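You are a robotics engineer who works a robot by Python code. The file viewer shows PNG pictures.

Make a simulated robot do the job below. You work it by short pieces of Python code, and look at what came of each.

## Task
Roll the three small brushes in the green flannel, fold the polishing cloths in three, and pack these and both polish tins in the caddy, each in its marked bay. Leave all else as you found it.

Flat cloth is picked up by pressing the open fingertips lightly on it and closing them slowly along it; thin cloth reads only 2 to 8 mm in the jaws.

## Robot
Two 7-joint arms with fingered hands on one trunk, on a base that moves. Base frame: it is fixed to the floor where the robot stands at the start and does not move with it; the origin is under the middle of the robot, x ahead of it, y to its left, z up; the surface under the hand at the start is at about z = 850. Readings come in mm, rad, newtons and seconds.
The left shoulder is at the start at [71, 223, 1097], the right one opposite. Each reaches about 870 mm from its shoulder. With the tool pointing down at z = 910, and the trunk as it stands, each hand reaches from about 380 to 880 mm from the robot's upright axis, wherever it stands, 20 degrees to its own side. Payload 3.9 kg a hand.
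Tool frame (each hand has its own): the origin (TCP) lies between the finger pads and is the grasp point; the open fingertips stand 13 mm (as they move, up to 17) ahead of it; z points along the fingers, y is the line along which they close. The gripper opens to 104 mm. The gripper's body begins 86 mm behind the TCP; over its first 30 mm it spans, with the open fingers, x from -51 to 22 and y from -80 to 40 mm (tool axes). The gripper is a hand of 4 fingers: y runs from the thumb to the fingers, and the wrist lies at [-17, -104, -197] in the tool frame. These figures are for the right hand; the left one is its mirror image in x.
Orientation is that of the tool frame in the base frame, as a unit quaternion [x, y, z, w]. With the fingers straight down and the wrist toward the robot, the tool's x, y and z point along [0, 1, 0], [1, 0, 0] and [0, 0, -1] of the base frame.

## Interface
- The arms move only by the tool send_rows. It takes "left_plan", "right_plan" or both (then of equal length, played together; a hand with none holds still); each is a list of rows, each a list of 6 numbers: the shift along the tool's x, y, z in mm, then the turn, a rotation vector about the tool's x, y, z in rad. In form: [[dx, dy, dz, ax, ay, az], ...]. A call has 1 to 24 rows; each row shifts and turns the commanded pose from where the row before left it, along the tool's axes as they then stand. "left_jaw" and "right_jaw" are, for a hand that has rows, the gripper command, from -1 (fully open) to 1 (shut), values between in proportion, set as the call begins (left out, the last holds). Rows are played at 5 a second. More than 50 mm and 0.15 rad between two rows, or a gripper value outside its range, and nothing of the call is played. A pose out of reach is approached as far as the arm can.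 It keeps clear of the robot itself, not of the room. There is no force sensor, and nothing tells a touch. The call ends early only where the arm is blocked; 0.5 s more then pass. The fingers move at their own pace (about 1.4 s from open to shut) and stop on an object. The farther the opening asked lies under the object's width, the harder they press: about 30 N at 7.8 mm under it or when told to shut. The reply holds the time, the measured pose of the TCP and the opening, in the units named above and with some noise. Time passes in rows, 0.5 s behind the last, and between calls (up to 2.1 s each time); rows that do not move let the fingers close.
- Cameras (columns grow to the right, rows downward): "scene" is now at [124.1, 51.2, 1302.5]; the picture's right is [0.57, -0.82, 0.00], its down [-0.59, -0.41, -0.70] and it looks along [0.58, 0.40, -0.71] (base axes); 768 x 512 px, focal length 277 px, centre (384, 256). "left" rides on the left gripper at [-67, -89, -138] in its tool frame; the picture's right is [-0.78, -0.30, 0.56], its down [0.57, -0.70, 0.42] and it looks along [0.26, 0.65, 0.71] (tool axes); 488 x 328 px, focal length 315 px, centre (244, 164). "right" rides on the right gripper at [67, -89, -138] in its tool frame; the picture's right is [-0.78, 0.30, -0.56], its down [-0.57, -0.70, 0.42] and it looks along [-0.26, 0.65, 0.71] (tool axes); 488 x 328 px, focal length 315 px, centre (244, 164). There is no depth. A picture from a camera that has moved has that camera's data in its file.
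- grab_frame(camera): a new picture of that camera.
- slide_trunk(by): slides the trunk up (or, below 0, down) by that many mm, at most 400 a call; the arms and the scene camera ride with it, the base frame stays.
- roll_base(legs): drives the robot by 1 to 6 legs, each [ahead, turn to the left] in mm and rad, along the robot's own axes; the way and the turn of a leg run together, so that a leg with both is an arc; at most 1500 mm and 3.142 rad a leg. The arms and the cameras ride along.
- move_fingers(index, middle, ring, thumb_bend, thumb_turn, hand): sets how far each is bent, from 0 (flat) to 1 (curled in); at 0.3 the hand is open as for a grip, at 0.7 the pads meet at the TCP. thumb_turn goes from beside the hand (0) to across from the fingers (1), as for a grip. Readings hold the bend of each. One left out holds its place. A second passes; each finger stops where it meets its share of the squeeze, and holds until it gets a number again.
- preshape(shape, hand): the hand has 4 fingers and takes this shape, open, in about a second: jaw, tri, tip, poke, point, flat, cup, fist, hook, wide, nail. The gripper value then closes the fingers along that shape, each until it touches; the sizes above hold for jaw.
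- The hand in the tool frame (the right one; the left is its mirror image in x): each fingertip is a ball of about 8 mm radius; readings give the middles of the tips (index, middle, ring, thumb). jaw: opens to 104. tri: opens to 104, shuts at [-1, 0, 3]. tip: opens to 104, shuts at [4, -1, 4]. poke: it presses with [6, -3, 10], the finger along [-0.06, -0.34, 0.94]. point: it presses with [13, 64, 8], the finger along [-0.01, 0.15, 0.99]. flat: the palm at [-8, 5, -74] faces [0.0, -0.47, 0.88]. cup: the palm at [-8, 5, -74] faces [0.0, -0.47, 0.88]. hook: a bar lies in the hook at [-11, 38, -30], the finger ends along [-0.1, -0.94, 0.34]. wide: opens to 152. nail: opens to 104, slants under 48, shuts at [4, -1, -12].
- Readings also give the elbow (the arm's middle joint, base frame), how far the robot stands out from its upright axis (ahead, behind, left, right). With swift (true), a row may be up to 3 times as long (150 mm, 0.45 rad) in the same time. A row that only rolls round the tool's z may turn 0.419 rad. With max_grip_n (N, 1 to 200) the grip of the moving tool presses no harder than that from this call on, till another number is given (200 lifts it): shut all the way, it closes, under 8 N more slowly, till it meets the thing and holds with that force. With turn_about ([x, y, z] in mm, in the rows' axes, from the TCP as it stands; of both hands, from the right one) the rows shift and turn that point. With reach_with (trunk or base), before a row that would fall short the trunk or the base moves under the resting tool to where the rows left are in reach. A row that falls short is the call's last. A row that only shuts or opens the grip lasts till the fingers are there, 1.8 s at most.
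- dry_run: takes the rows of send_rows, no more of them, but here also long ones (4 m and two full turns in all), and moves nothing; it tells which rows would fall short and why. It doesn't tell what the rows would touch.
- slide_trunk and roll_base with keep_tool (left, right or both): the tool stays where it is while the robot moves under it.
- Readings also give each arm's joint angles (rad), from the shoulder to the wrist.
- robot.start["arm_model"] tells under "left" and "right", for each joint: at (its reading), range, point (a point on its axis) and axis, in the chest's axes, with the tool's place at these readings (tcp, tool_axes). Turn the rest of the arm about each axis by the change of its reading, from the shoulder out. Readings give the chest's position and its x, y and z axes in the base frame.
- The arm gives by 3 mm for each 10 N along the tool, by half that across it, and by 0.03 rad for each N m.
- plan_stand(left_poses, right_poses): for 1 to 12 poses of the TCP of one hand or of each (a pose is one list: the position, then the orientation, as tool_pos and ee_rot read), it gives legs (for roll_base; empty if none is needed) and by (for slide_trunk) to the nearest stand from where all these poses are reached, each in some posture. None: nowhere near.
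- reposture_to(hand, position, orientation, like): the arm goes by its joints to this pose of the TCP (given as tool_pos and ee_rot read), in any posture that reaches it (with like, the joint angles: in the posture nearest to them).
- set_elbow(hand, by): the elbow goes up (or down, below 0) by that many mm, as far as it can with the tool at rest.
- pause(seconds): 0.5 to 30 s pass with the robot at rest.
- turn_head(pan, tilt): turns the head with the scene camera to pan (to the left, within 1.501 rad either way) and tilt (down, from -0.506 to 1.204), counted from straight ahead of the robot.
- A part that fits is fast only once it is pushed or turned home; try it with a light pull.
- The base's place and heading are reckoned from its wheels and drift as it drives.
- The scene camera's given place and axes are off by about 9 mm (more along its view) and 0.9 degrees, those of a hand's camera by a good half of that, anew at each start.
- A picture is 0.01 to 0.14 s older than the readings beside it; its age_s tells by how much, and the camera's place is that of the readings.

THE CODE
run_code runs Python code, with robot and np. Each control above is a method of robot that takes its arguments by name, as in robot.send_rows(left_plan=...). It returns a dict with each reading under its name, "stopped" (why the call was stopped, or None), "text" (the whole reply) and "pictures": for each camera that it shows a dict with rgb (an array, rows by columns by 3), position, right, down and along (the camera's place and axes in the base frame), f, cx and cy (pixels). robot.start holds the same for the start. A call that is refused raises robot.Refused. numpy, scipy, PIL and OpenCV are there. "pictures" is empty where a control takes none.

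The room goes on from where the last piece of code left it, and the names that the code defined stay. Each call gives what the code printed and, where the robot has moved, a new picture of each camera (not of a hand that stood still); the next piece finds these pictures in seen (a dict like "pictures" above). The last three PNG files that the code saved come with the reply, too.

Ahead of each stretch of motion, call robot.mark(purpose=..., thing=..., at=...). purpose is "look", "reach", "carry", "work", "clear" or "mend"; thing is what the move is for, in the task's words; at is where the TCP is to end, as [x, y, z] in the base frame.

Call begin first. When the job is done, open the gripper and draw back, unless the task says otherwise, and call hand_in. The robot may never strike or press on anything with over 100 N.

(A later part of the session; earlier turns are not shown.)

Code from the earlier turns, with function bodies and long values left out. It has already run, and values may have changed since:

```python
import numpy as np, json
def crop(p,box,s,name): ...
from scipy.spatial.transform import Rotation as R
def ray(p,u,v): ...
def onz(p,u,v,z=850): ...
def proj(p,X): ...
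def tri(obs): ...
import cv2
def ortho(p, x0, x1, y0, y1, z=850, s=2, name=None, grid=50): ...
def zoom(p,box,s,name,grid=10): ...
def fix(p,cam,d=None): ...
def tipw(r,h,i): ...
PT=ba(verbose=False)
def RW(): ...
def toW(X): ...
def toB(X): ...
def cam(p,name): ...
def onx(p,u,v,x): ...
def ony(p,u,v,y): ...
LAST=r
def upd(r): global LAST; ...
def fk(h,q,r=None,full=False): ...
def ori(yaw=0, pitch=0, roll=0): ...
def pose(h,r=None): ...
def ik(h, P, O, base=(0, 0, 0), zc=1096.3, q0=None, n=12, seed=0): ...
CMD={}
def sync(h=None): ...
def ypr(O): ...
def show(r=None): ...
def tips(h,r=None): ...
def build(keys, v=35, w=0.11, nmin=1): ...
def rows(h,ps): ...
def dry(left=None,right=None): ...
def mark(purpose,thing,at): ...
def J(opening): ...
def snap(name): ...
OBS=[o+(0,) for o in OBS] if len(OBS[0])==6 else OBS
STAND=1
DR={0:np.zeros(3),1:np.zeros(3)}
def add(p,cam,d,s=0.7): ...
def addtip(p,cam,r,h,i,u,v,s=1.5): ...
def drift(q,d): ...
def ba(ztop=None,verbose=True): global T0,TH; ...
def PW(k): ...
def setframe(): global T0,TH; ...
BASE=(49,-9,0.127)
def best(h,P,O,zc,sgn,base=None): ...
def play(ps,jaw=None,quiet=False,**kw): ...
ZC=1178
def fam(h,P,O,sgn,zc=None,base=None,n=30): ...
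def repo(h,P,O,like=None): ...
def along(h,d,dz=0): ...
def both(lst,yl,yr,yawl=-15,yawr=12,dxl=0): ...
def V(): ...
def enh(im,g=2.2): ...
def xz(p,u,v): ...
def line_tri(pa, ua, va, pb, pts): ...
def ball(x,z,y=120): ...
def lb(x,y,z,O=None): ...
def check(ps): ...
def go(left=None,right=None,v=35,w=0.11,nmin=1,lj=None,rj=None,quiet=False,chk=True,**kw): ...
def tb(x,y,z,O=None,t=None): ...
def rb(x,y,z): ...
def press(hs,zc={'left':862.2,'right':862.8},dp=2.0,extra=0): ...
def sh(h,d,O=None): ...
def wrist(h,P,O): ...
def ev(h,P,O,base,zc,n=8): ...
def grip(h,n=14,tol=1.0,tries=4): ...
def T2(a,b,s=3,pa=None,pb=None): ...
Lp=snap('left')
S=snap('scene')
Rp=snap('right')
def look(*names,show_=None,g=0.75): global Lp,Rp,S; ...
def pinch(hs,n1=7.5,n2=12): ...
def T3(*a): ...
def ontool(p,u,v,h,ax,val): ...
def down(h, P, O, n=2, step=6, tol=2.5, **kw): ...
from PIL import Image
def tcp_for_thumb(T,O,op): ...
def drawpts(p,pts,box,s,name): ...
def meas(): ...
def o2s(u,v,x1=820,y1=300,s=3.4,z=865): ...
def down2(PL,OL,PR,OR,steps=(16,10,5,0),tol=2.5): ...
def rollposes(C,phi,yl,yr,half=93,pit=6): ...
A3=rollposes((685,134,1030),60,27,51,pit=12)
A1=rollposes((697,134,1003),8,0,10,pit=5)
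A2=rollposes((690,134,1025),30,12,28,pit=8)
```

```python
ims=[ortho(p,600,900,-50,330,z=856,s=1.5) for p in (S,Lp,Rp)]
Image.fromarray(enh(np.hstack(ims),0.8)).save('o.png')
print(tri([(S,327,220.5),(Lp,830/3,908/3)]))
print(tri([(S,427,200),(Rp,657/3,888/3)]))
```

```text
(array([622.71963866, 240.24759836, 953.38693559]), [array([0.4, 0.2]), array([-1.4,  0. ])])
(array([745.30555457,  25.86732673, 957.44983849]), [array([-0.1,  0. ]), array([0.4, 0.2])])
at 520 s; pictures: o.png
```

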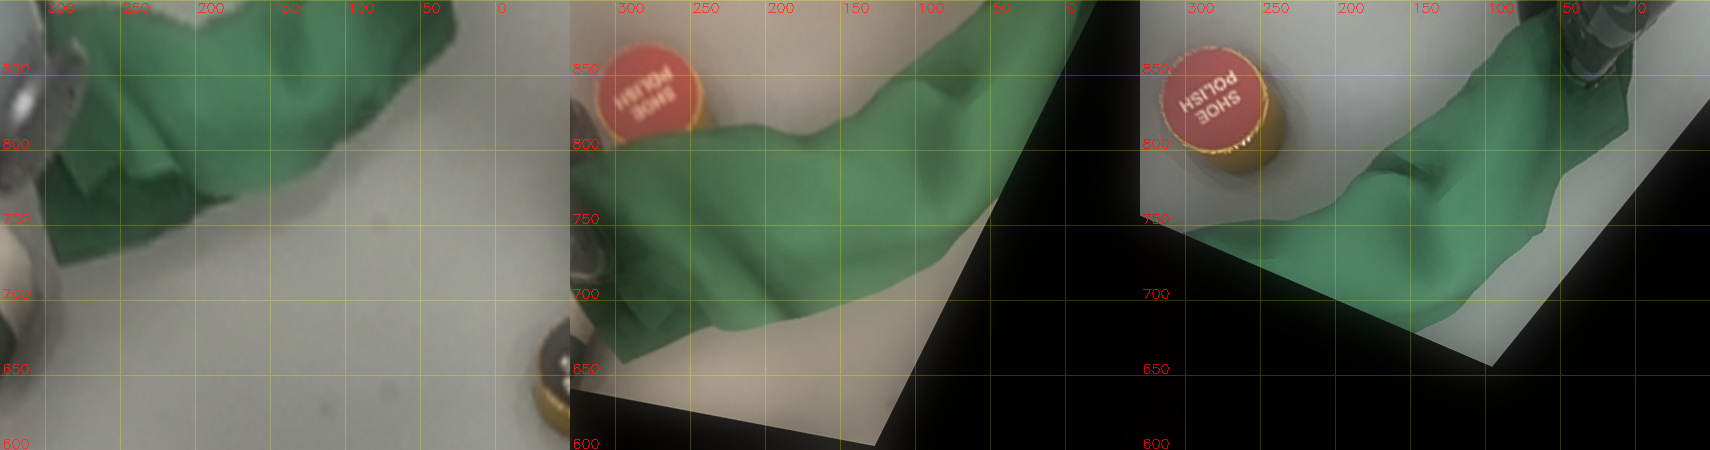

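```python
print(LAST['text'])
for b in [(-37,-20,0.127),(-37,-20,0.3),(-37,-20,0.479)]:
    print(b); print(' L',ev('left',*A2[0],b,ZC)); print(' R',ev('right',*A2[1],b,ZC))
b=(72,150,1.0)
for z,y in ((1020,640),(965,640),(880,597)):
    print(' L',ev('left',np.array([527,y,z]),ori(56,12),b,ZC)); print(' R',ev('right',np.array([711,y,z]),ori(80,12),b,ZC))
print(STAND,DR)
```

```text
time_s: 517.7
left_tool_pos: [525.4, 429.5, 1023.9]
left_ee_rot: [0.479, 0.875, 0.059, 0.035]
left_opening: 0.1
left_shape: tri
left_bend: [0.7, 0.71, 1.0, 0.7, 1.0]
left_fingertips: [[-6.2, 3.7, 4.1], [11.0, 3.1, 3.6], [30.3, -4.2, -64.0], [1.5, -9.6, 3.1]]
left_joint angles: [0.756, 0.806, -0.641, 2.047, 0.492, -1.576, 1.04]
left_elbow: [111.7, 489.4, 1051.5]
right_tool_pos: [669.1, 313.0, 1023.3]
right_ee_rot: [0.348, 0.935, 0.065, 0.026]
right_opening: 0.0
right_shape: jaw
right_bend: [0.69, 0.7, 0.72, 0.7, 1.0]
right_fingertips: [[6.6, 3.4, 4.2], [-11.2, 4.7, 6.5], [-28.9, 1.1, 1.3], [-1.3, -12.3, 5.4]]
right_joint angles: [0.997, 0.564, -0.73, 1.641, 0.665, -1.285, 0.632]
right_elbow: [492.2, -106.5, 1073.2]
left joints allow a turn about the tool's z of: [4.014, -0.698]
right joints allow a turn about the tool's z of: [0.698, -1.571]
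trunk travel left (down, up): [-630.0, 310.0]
robot x, y, heading: [48.8, 9.7, 0.489]
stands out: [735.0, 236.0, 468.0, 391.0]
chest position: [48.9, 12.0, 1176.8]
chest axes: [[0.8819, 0.4714, -0.0005], [-0.4714, 0.8819, -0.0001], [0.0004, 0.0003, 1.0]]
head pan, tilt: [0.082, 0.85]
(-37, -20, 0.127)
 L m=0.55 q=[0.9, 0.6, -0.6, 1.7, 0.5, -1.5, 0.9] e=[234.0, 359.0, 1058.0]
 R m=0.78 q=[1.2, 0.4, -0.7, 1.1, 0.7, -1.1, 0.4] e=[357.0, -222.0, 1107.0]
(-37, -20, 0.3)
 L m=0.63 q=[1.1, 0.4, -0.7, 1.5, 0.5, -1.4, 0.8] e=[218.0, 341.0, 1073.0]
 R m=0.79 q=[1.0, 0.6, -0.6, 1.4, 0.7, -1.2, 0.5] e=[381.0, -239.0, 1084.0]
(-37, -20, 0.479)
 L m=0.58 q=[1.2, 0.2, -0.8, 1.2, 0.5, -1.3, 0.8] e=[198.0, 315.0, 1098.0]
 R m=0.76 q=[0.8, 0.9, -0.5, 1.6, 0.7, -1.2, 0.6] e=[399.0, -255.0, 1077.0]
 L m=0.49 q=[1.1, 0.1, -0.9, 1.4, 0.2, -1.5, 1.1] e=[107.0, 542.0, 1067.0]
 R m=0.97 q=[1.5, 1.2, -1.6, 1.4, 1.7, -0.5, 0.2] e=[583.0, 169.0, 1248.0]
 L m=0.51 q=[1.0, 0.1, -0.9, 1.4, 0.1, -1.4, 1.1] e=[98.0, 530.0, 1039.0]
 R m=1.10 q=[1.3, 1.2, -1.5, 1.4, 1.5, -0.5, 0.2] e=[588.0, 170.0, 1206.0]
 L m=0.42 q=[0.9, 0.0, -1.0, 1.3, -0.1, -1.3, 1.2] e=[90.0, 495.0, 995.0]
 R m=1.09 q=[0.6, 0.8, -0.5, 1.4, 1.0, -0.8, -0.0] e=[551.0, 136.0, 1035.0]
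1 {0: array([0., 0., 0.]), 1: array([-0.11279346, -0.46922141, -0.00971402])}
at 520 s; pictures: none, as the robot has not moved
```

```python
C0={h:CMD[h] for h in CMD}
r=upd(robot.roll_base(legs=[[-87,0],[0,0.35]],keep_tool='both'))
print(r['stopped']); print([l for l in r['text'].split('\n') if 'short' in l or 'keep' in l])
show()
```

```text
None
[]
left [ 641.2  219.1 1023.2] ypr [12.4  8.   0. ] err [-2.3  4.6 -0.8] open 0.1 tri bend [0.7, 0.71, 1.0, 0.7, 1.0] 
    q [ 1.26  0.24 -0.92  1.24  0.56 -1.25  0.86] elb [ 197.  332. 1108.]
right [ 735.2   59.  1024.6] ypr [28.7  7.7 -0.1] err [-1.3  5.5 -1.4] open 0.0 jaw bend [0.69, 0.7, 0.72, 0.7, 1.0] 
    q [ 0.79  0.91 -0.48  1.61  0.75 -1.24  0.56] elb [ 404. -257. 1082.]
t 527.8 base [-37. -19.] 0.487 chest z 1176.3
at 528 s; pictures: scene, right
```

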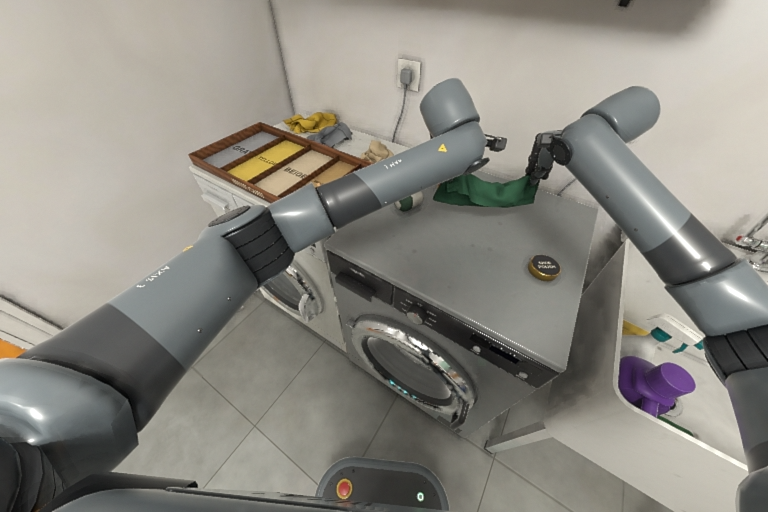

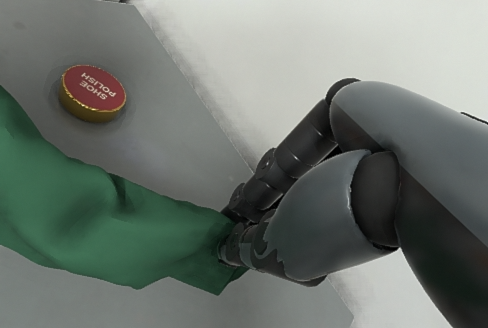

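```python
r=upd(robot.roll_base(legs=[[0,0.513],[202,0]]))
print(r['stopped'])
for h in ('left','right'): sync(h)
show()
look('scene','left','right')
Image.fromarray(enh(np.array(Image.fromarray(S['rgb']).resize((1536,1024),Image.BICUBIC)),0.85)).save('s.png')
```

```text
stopped in leg 2: the robot was blocked; the commanded pose is now the measured one
STOPPED stopped in leg 2: the robot was blocked; the commanded pose is now the measured one
left [ 526.8  671.8 1022.8] ypr [42.1  7.8 -0.1] err [0. 0. 0.] open 0.1 tri bend [0.7, 0.71, 1.0, 0.7, 1.0] 
    q [ 1.26  0.24 -0.91  1.24  0.56 -1.25  0.86] elb [  85.  551. 1110.]
right [ 688.7  579.7 1024.1] ypr [58.5  7.6 -0.1] err [0. 0. 0.] open 0.0 jaw bend [0.69, 0.71, 0.72, 0.7, 1.0] 
    q [ 0.79  0.91 -0.48  1.61  0.75 -1.24  0.56] elb [ 554.  142. 1083.]
t 539.0 base [ 56. 130.] 1.007 chest z 1177.2
at 541 s; pictures: scene, right, left, l.png, r.png, s.png
```

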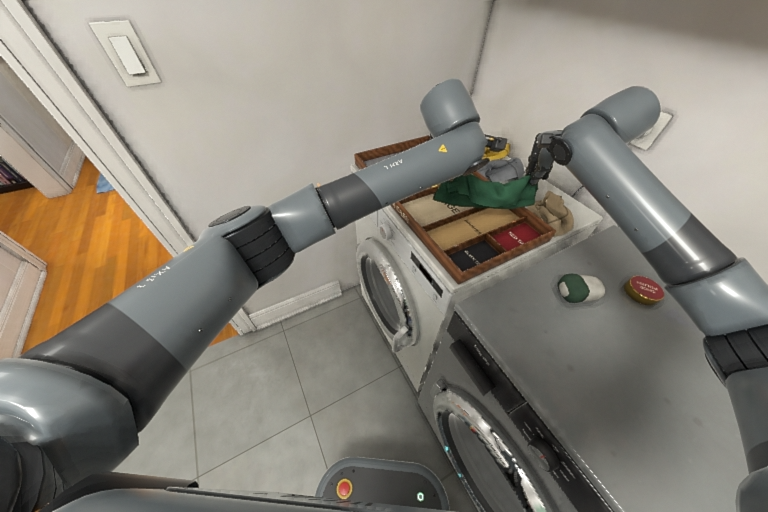

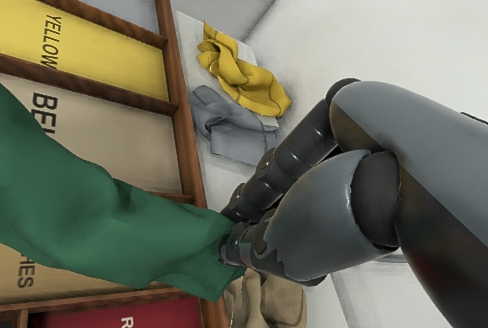

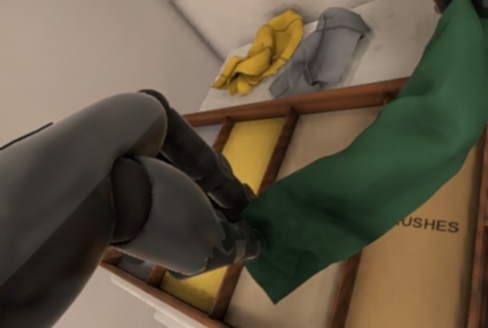

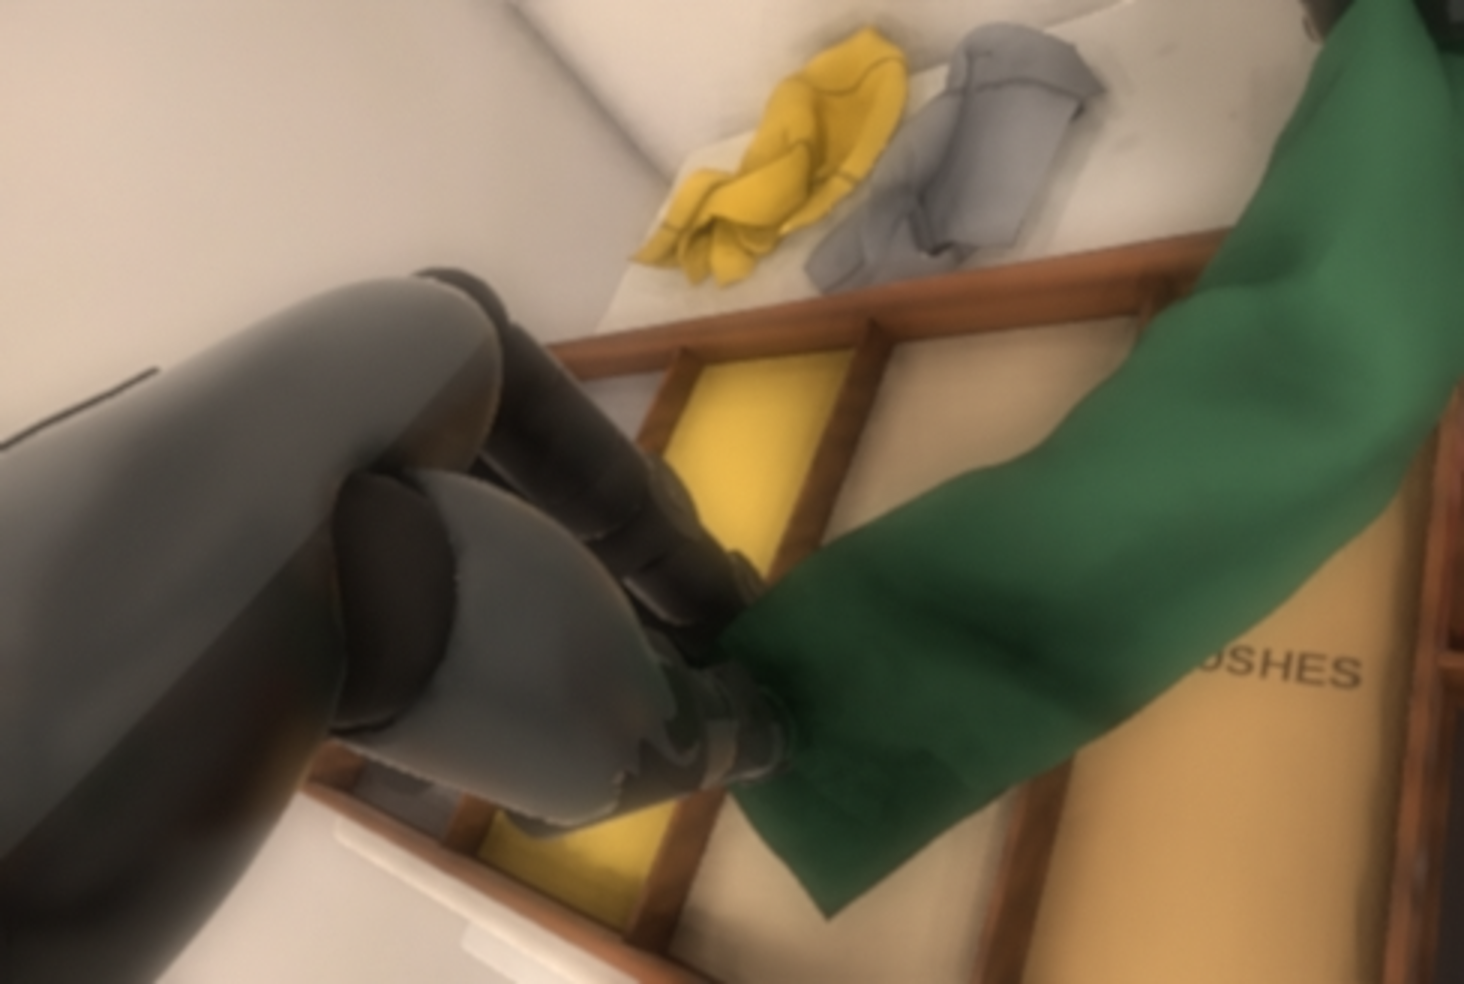

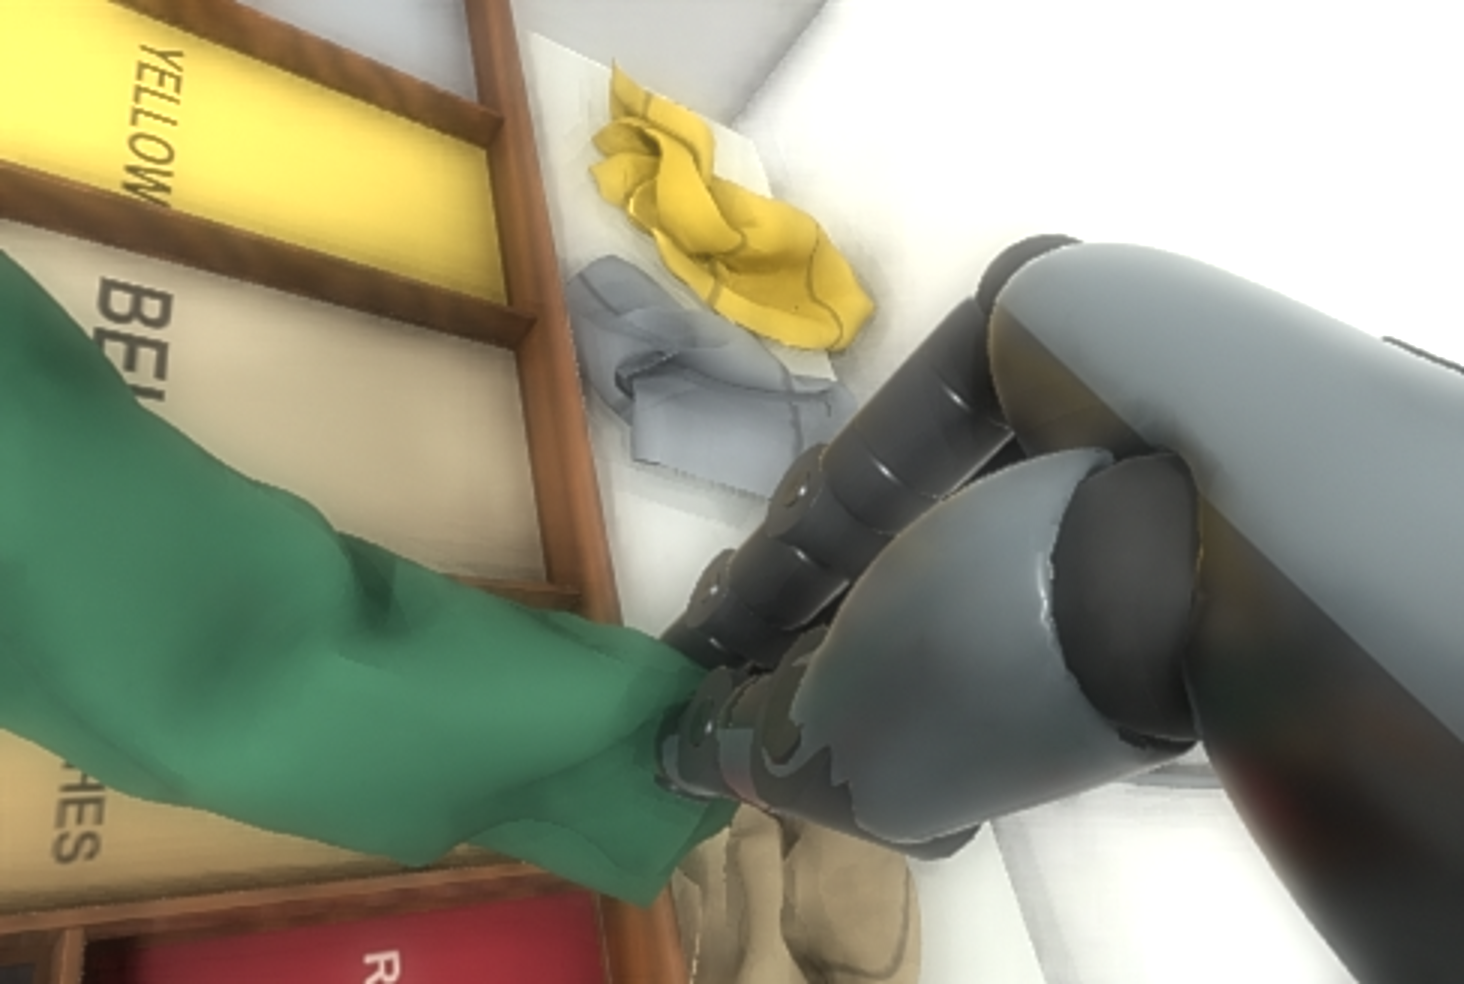

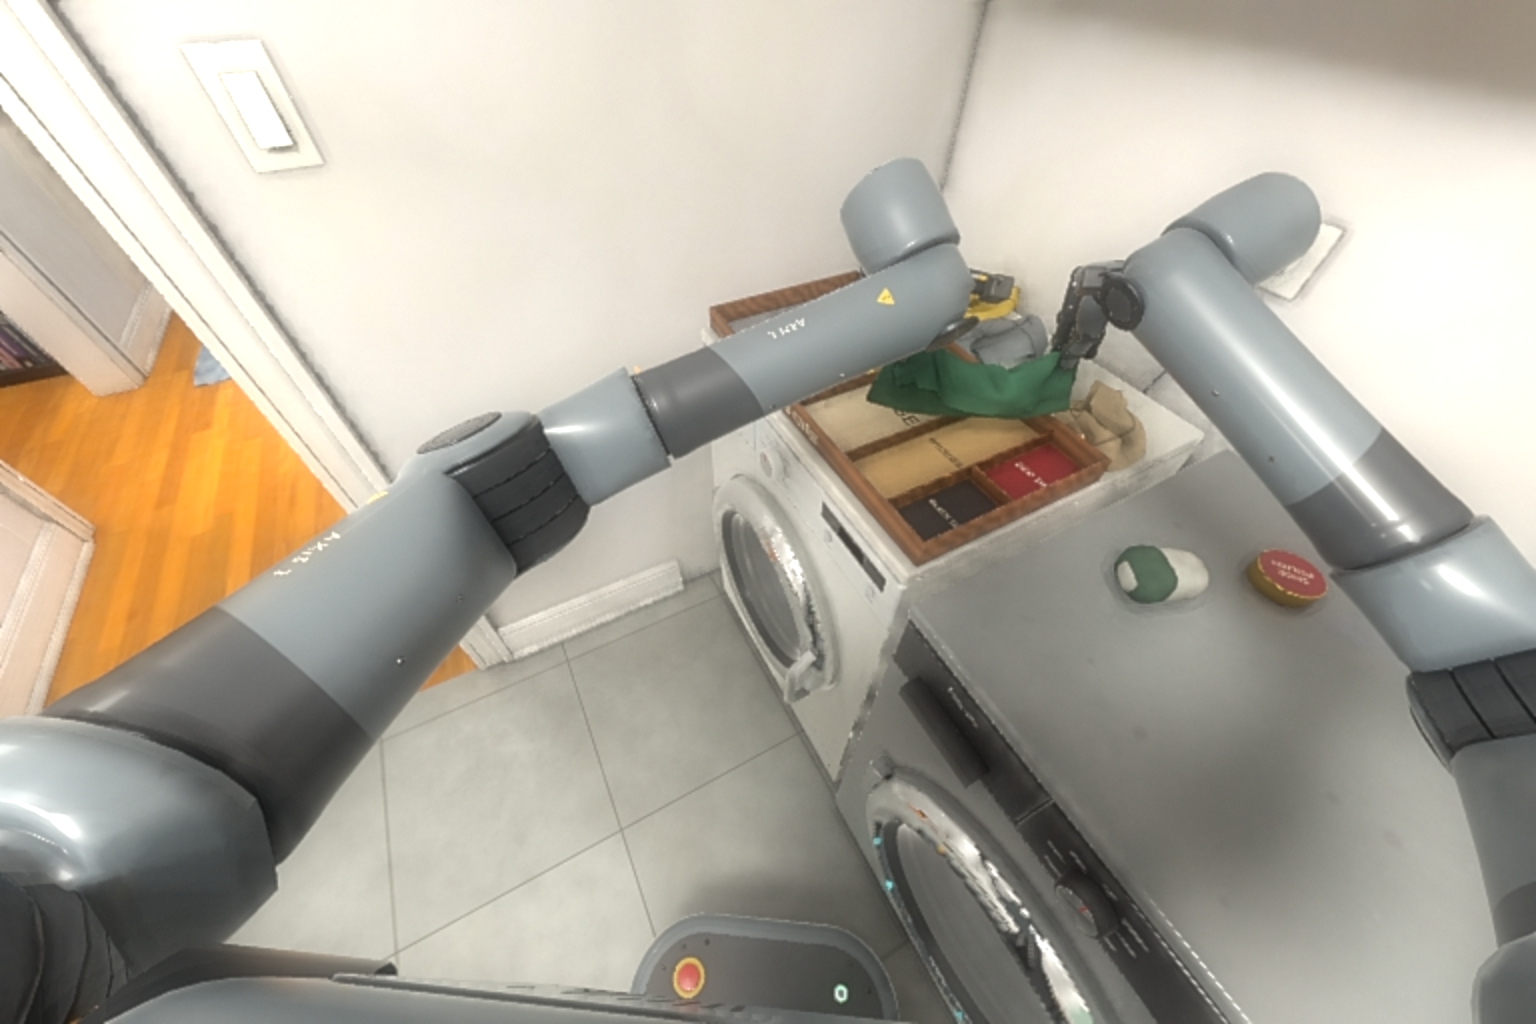

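```python
print(r['text'][:400]); print([l for l in r['text'].split('\n') if 'stands' in l]); print([l for l in robot.start['text'].split('\n') if 'stands' in l])
Image.fromarray(enh(zoom(S,(280,370,620,512),4,None),0.6)).save('z.png')
for z in (100,200,250,300,350,400):
    pts=[onz(S,u,v,z) for u,v in ((317,505),(325,475),(345,457),(420,462),(440,480),(448,510))]
    b=np.array([56,130,0]);Rb=R.from_rotvec([0,0,-1.007])
    print(z,[Rb.apply(p-b)[:2].round().tolist() for p in pts],'Wx max',max(p[0] for p in pts).round())
```

```text
time_s: 539.0
left_tool_pos: [255.1, 815.2, 1022.8]
left_ee_rot: [0.234, 0.97, 0.066, 0.017]
left_opening: 0.1
left_shape: tri
left_bend: [0.7, 0.71, 1.0, 0.7, 1.0]
left_fingertips: [[-6.2, 3.7, 4.1], [11.0, 3.1, 3.6], [30.3, -4.2, -64.0], [1.4, -9.3, 4.4]]
left_joint angles: [1.257, 0.241, -0.913, 1.239, 0.564, -1.25, 0.86]
left_elbow: [-115.0, 546.0, 1109.5]
right_tool_pos: [439.1, 786.4, 1024.1
['stands out: [758.0, 243.0, 291.0, 494.0]']
['stands out: [573.0, 235.0, 549.0, 317.0]']
100 [[94.0, 217.0], [176.0, 208.0], [234.0, 145.0], [241.0, -136.0], [194.0, -208.0], [116.0, -231.0]] Wx max 335.0
200 [[97.0, 201.0], [172.0, 192.0], [226.0, 134.0], [232.0, -125.0], [189.0, -191.0], [117.0, -212.0]] Wx max 318.0
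250 [[98.0, 193.0], [170.0, 184.0], [222.0, 129.0], [228.0, -119.0], [186.0, -183.0], [117.0, -203.0]] Wx max 310.0
300 [[100.0, 185.0], [169.0, 177.0], [218.0, 123.0], [223.0, -114.0], [184.0, -174.0], [118.0, -193.0]] Wx max 301.0
350 [[101.0, 177.0], [167.0, 169.0], [214.0, 118.0], [219.0, -108.0], [182.0, -166.0], [119.0, -184.0]] Wx max 293.0
400 [[102.0, 169.0], [165.0, 161.0], [210.0, 113.0], [215.0, -102.0], [179.0, -157.0], [119.0, -175.0]] Wx max 284.0
at 541 s; pictures: z.png
```

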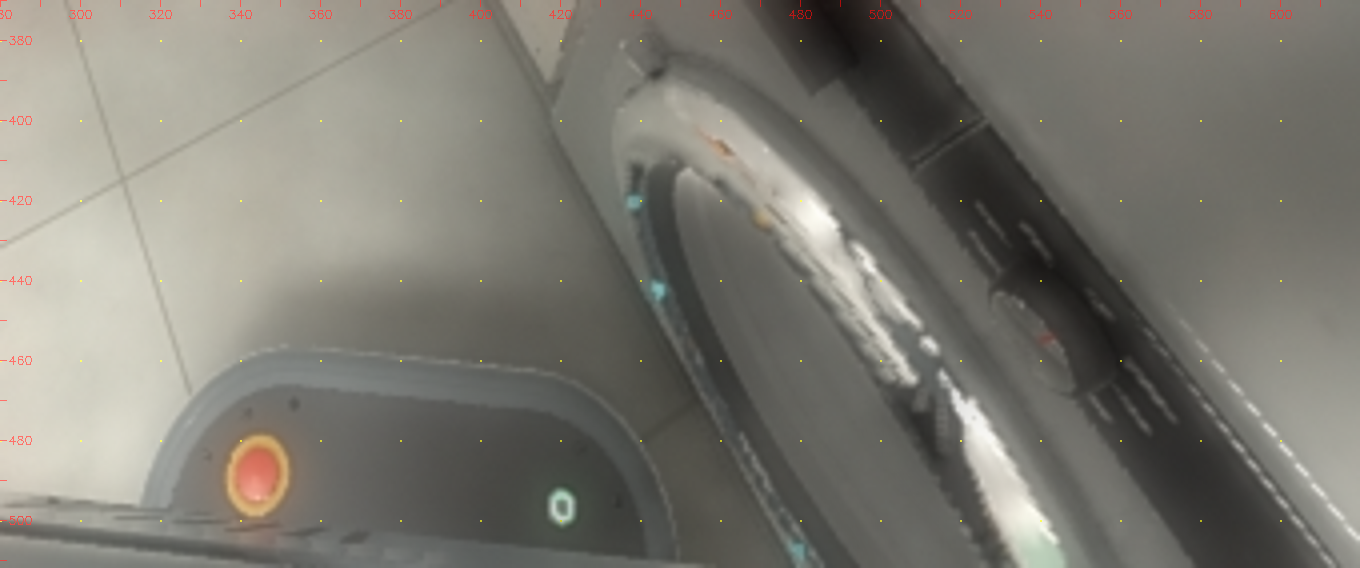

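```python
print({k:PW(k).round().tolist() for k in PT})
def overlay(p,box,s,name,pts,g=0.8):
    im=enh(zoom(p,box,s,None),g).copy()
    for k,X in pts.items():
        u,v=proj(p,np.array(X,float)); c=(int((u-box[0])*s),int((v-box[1])*s))
        if 0<c[0]<im.shape[1] and 0<c[1]<im.shape[0]:
            cv2.circle(im,c,3,(0,255,255),1); cv2.putText(im,k,(c[0]+5,c[1]-5),0,0.4,(0,255,255),1)
    Image.fromarray(im).save(name)
overlay(S,(380,160,680,400),5,'z.png',{k:PW(k) for k in PT})
for z in (200,250,300,400): print(z,onz(S,445,445,z).round(),onz(S,480,512,z).round())
print('floor line',onz(S,418,400,0).round(),onz(S,440,440,0).round())
```

```text
{'BL': [796.0, 234.0, 851.0], 'BR': [784.0, -20.0, 878.0], 'FL': [466.0, 248.0, 853.0], 'FR': [451.0, -13.0, 850.0], 'btin': [644.0, -58.0, 871.0], 'buff': [772.0, -109.0, 878.0], 'poke': [537.0, 142.0, 859.0], 'welt': [938.0, 188.0, 857.0], 'zWBR': [985.0, -154.0, 850.0], 'zs1': [875.0, 75.0, 850.0], 'zs2': [550.0, 307.0, 851.0], 'zw': [943.0, 107.0, 850.0], 'blkBL': [612.0, 562.0, 861.0], 'cBRt': [774.0, 485.0, 887.0], 'cFRb': [465.0, 487.0, 852.0], 'dBR': [1003.0, 478.0, 847.0], 'divT': [768.0, 569.0, 874.0], 'redBL': [761.0, 562.0, 861.0], 'rtin': [817.0, 268.0, 875.0], 'zs3': [799.0, 381.0, 850.0], 'dhead': [520.0, 240.0, 870.0]}
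200 [391. 259. 200.] [384.  64. 200.]
250 [379. 258. 250.] [373.  72. 250.]
300 [368. 258. 300.] [362.  80. 300.]
400 [345. 257. 400.] [339.  95. 400.]
floor line [429. 458.   0.] [429. 285.   0.]
at 541 s; pictures: z.png
```

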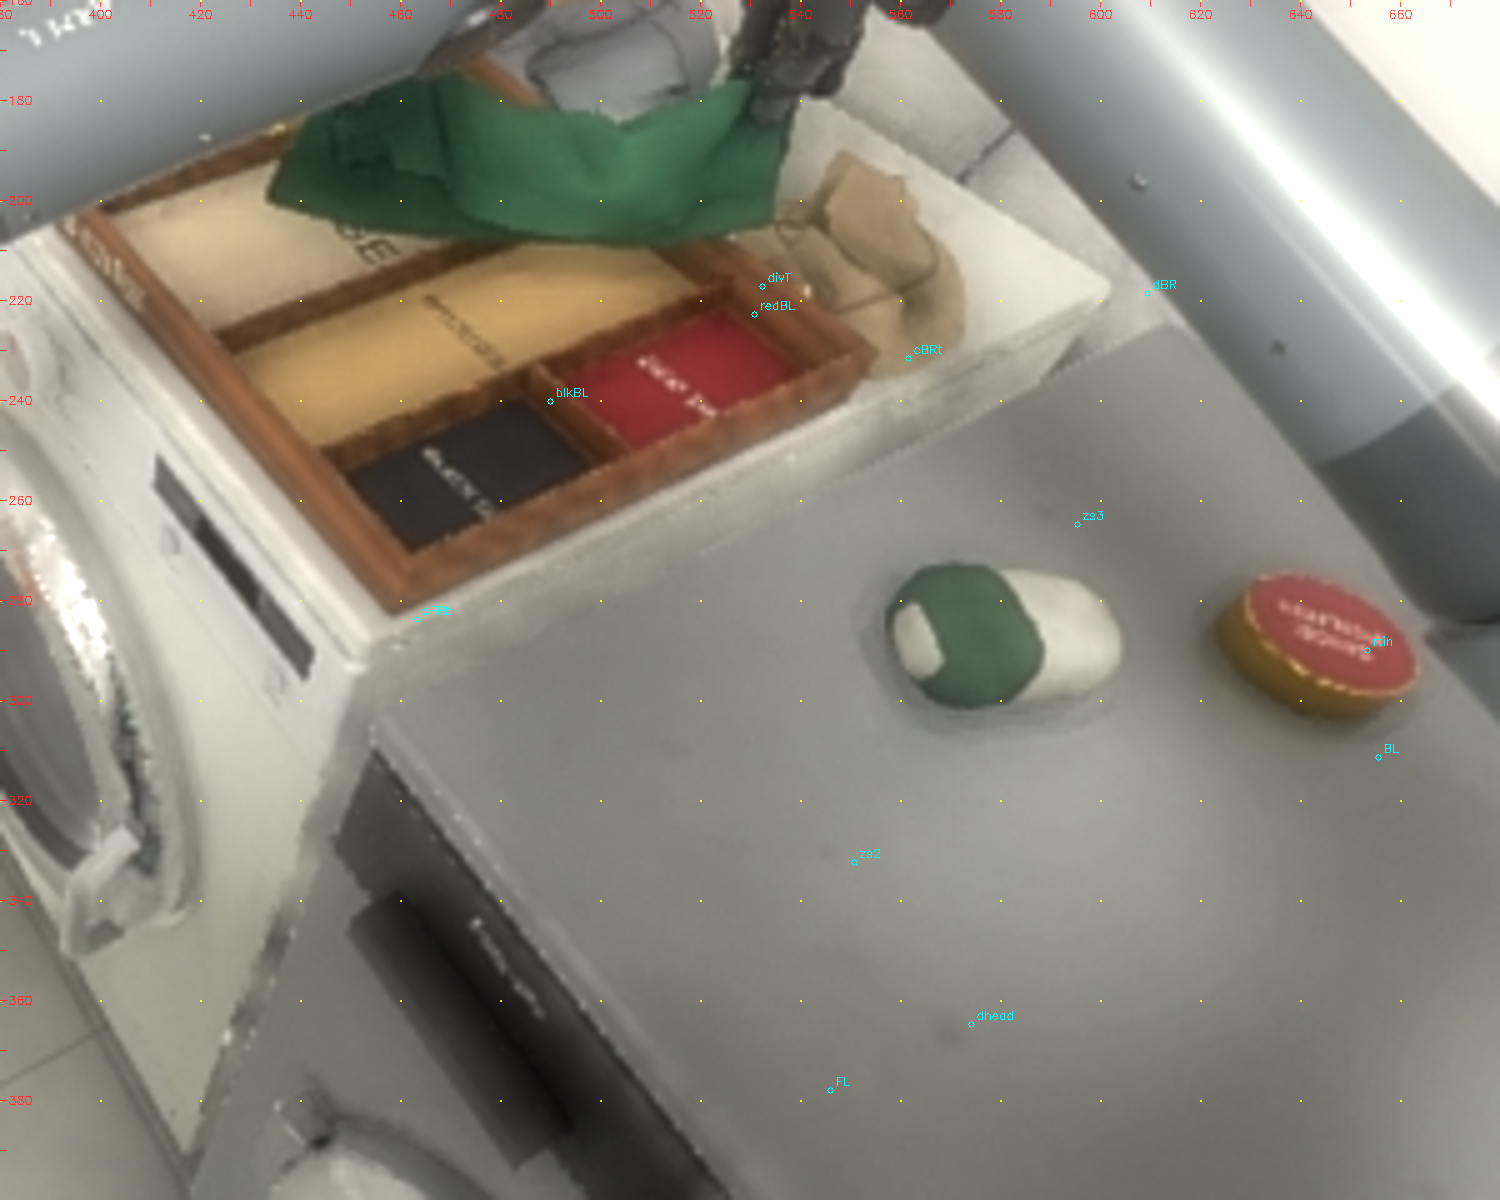

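```python
STAND=2; DR[2]=DR[1].copy()
def z5(u,v): return (380+u/5,160+v/5)
add(S['raw'],'scene',{'cFRb':z5(395,612),'cBRt':z5(878,352),'redBL':z5(722,308),'blkBL':z5(520,400),'dBR':z5(1110,288),'zs2':z5(828,851),'zs3':z5(1047,513),'rtin':z5(1331,634),'brFL':z5(232,357),'beFR':z5(210,332)})
d3=lambda d:{k:(u/3,v/3) for k,(u,v) in d.items()}
add(Rp['raw'],'right',d3({'redBL':(597,893),'beBL':(515,350),'yeBL':(487,150),'d3T':(532,318),'d4T':(500,118),'yc':(615,60),'Sl':(77,848)}))
add(Lp['raw'],'left',d3({'beBL':(893,343),'yeBL':(704,366),'d3T':(878,322),'d4T':(688,350),'yc':(634,259),'Sl':(1350,672)}))
OBS[:]=[o for o in OBS if o[2] not in ('brFL','beFR')] if False else [o for o in OBS if not (isinstance(o[2],str) and o[2] in ('brFL','beFR'))]
ba(ztop=850.4); setframe()
show()
look('scene','left','right')
ims=[ortho(p,430,1030,440,1100,z=861,s=1.0) for p in (S,Lp,Rp)]
Image.fromarray(enh(np.hstack(ims),0.8)).save('o.png')
import os; os.remove('l.png'); os.remove('r.png')
```

```text
res right 1 [768.01304001 217.67060305 929.4       ] [-2.6 -0.5]
scene [-4.  -1.4 -2.1] [-0.27  0.81 -0.48]
left [-2.2 -1.9 -7. ] [-0.09 -0.05 -0.5 ]
right [ 0.1 -3.3  3.7] [-0.61  0.24  0.16]
ztop 850.4110110455866 drift [ 0.8771 -0.3902 -0.0252]
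{'BL': [797.0, 234.0, 851.0], 'BR': [784.0, -20.0, 879.0], 'FL': [466.0, 248.0, 853.0], 'FR': [451.0, -13.0, 850.0], 'Sl': [619.0, 592.0, 859.0], 'beBL': [770.0, 800.0, 853.0], 'blkBL': [612.0, 563.0, 859.0], 'btin': [644.0, -59.0, 871.0], 'buff': [772.0, -109.0, 878.0], 'cBRt': [774.0, 484.0, 887.0], 'cFRb': [465.0, 486.0, 853.0], 'd3T': [766.0, 797.0, 876.0], 'd4T': [770.0, 935.0, 873.0], 'dBR': [1001.0, 477.0, 847.0], 'dhead': [520.0, 240.0, 870.0], 'divT': [768.0, 569.0, 873.0], 'poke': [537.0, 142.0, 859.0], 'redBL': [764.0, 563.0, 859.0], 'rtin': [818.0, 268.0, 875.0], 'welt': [939.0, 187.0, 857.0], 'yc': [852.0, 1023.0, 883.0], 'yeBL': [776.0, 942.0, 849.0], 'zWBR': [985.0, -155.0, 850.0], 'zs1': [875.0, 75.0, 850.0], 'zs2': [550.0, 307.0, 851.0], 'zs3': [799.0, 381.0, 850.0], 'zw': [943.0, 107.0, 850.0]}
STOPPED stopped in leg 2: the robot was blocked; the commanded pose is now the measured one
left [ 538.1  663.3 1022.8] ypr [41.3  7.8 -0.1] err [0. 0. 0.] open 0.1 tri bend [0.7, 0.71, 1.0, 0.7, 1.0] 
    q [ 1.26  0.24 -0.91  1.24  0.56 -1.25  0.86] elb [  95.  549. 1110.]
right [ 698.5  568.7 1024.1] ypr [57.6  7.6 -0.1] err [0. 0. 0.] open 0.0 jaw bend [0.69, 0.71, 0.72, 0.7, 1.0] 
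    q [ 0.79  0.91 -0.48  1.61  0.75 -1.24  0.56] elb [ 557.  133. 1083.]
t 539.0 base [ 59. 129.] 0.992 chest z 1177.2
at 546 s; pictures: o.png
```

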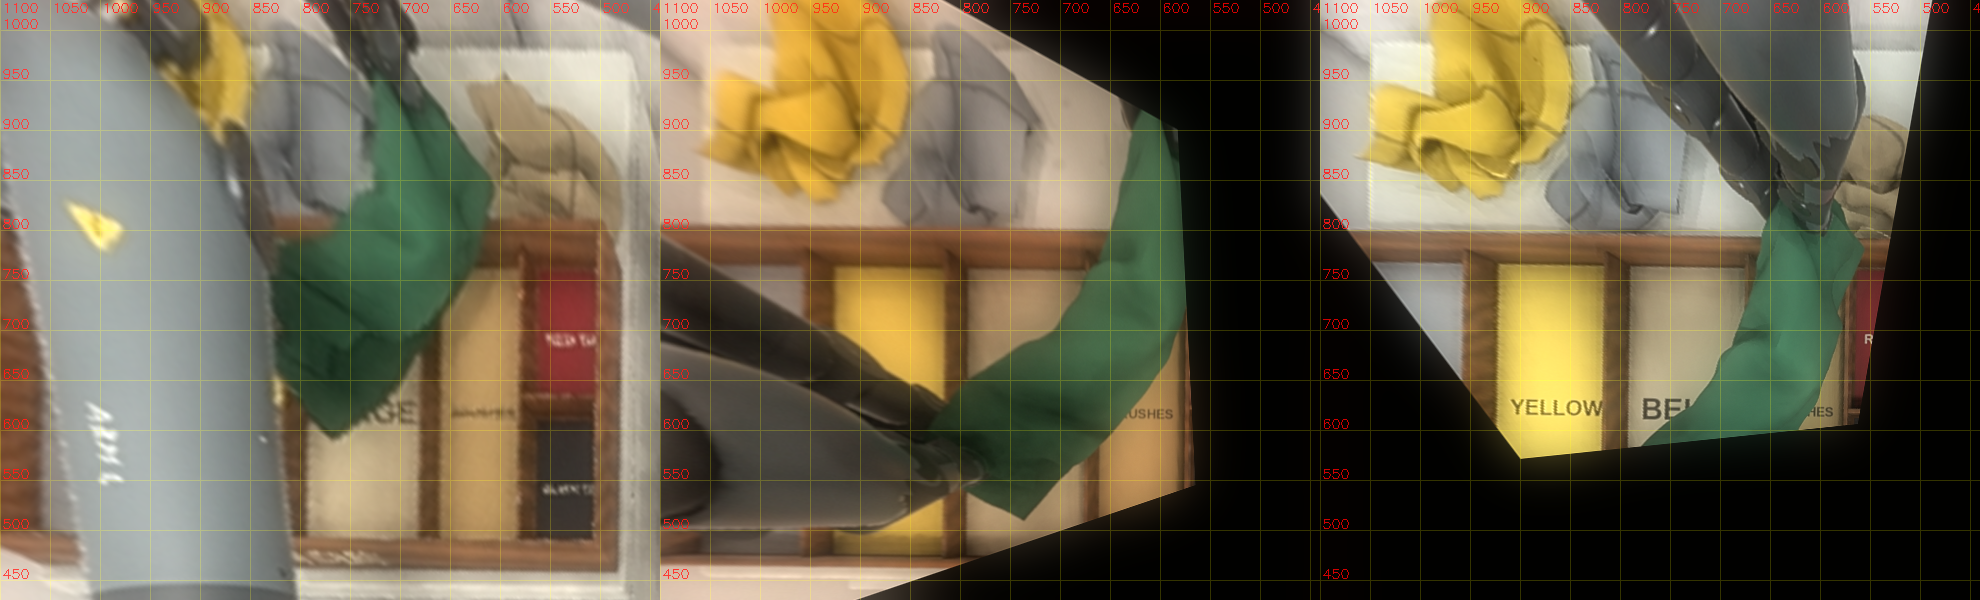

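```python
BASE=(59,129,0.992); ZC=1177
for yl,yr in ((56,80),(64,84),(72,88)):
    print(yl,yr)
    dry([(np.array([526,636,z]),ori(yl,p)) for z,p in ((1000,10),(940,10))]+[(np.array([526,590,885]),ori(yl,10))],
        [(np.array([712,636,z]),ori(yr,p)) for z,p in ((1000,10),(940,10))]+[(np.array([712,590,885]),ori(yr,10))])
    print(' L',ev('left',np.array([526,590,885]),ori(yl,10),BASE,ZC),'\n L',ev('left',np.array([526,636,960]),ori(yl,10),BASE,ZC))
print([ (j['range']) for j in robot.start['arm_model']['left']['joints']] if 'joints' in robot.start['arm_model']['left'] else robot.start['arm_model']['left'])
```

```text
56 80
every row is in reach
 L m=0.42 q=[0.9, 0.0, -1.0, 1.2, 0.0, -1.3, 1.2] e=[91.0, 480.0, 1010.0] 
 L m=0.49 q=[1.1, 0.1, -0.9, 1.3, 0.2, -1.4, 1.1] e=[98.0, 510.0, 1050.0]
64 84
every row is in reach
 L m=0.36 q=[0.9, -0.0, -1.0, 1.2, -0.0, -1.4, 1.3] e=[106.0, 469.0, 1015.0] 
 L m=0.44 q=[1.1, 0.0, -0.9, 1.2, 0.1, -1.5, 1.2] e=[112.0, 500.0, 1056.0]
72 88
every row is in reach
 L m=0.29 q=[1.0, -0.1, -1.0, 1.1, -0.0, -1.5, 1.4] e=[122.0, 456.0, 1023.0] 
 L m=0.38 q=[1.1, -0.0, -0.9, 1.1, 0.1, -1.5, 1.3] e=[128.0, 488.0, 1063.0]
{'at': [0.06283, 0.98716, 0.68609, 2.30436, 1.20183, -1.89682, 0.33301], 'range': [[-1.15192, 2.96706], [-0.40143, 2.56563], [-2.56563, 2.56563], [0.03491, 2.51327], [-2.86234, 2.86234], [-2.00713, 2.00713], [-3.00197, 3.00197]], 'point': [[69.8, 153.4, 0.1], [71.1, 222.9, 0.2], [75.3, 295.2, -47.5], [107.4, 474.0, -141.6], [180.4, 465.4, -55.6], [317.4, 451.8, 140.6], [350.6, 451.8, 96.7]], 'axis': [[0.0, -0.9553, -0.2957], [0.998, -0.0186, 0.0602], [-0.0487, -0.8341, 0.5495], [0.6632, -0.4383, -0.6067], [-0.5222, 0.3097, -0.7946], [-0.2609, -0.9451, -0.1969], [-0.602, -0.0001, 0.7985]], 'slides': [False, False, False,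 False, False, False, False], 'tcp': [421.9, 435.0, -55.9], 'tool_axes': [[0.0, 1.0, 0.0002], [1.0, 0.0, 0.0002], [0.0002, 0.0002, -1.0]]}
at 549 s; pictures: scene
```

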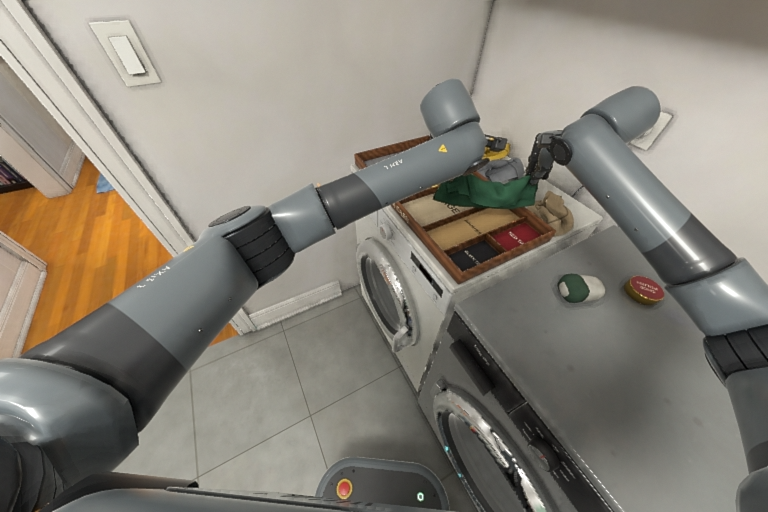

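```python
mark('carry','roll of brushes into the BRUSHES bay',(619,592,886))
B1=rollposes((618.5,626,1012),76,54,72,pit=9)
B2=rollposes((619,634,990),89,65,84,pit=10)
B3=rollposes((619,635,962),90,66,85,pit=10)
go(left=[B1[0],B2[0],B3[0]],right=[B1[1],B2[1],B3[1]],v=12,w=0.07)
look('scene','left','right')
Image.fromarray(enh(zoom(S,(400,140,600,290),7,None),0.8)).save('z.png')
```

```text
left [526.1 634.2 962.8] ypr [66.1 10.2  0.2] err [ 0.1 -0.8  1.8] open 0.1 tri bend [0.7, 0.71, 1.0, 0.7, 1.0] 
    q [ 1.18  0.1  -1.03  1.2   0.26 -1.48  1.35] elb [ 111.  514. 1080.]
right [711.  635.2 961.5] ypr [84.6  9.9 -0.3] err [-1.   0.2 -1.5] open 0.0 jaw bend [0.7, 0.71, 0.72, 0.7, 1.0] 
    q [ 0.95  0.73 -0.51  1.11  1.15 -0.99 -0.22] elb [ 536.  194. 1090.]
t 552.1 base [ 59. 129.] 0.992 chest z 1177.3
at 554 s; pictures: scene, right, left, l.png, r.png, z.png
```

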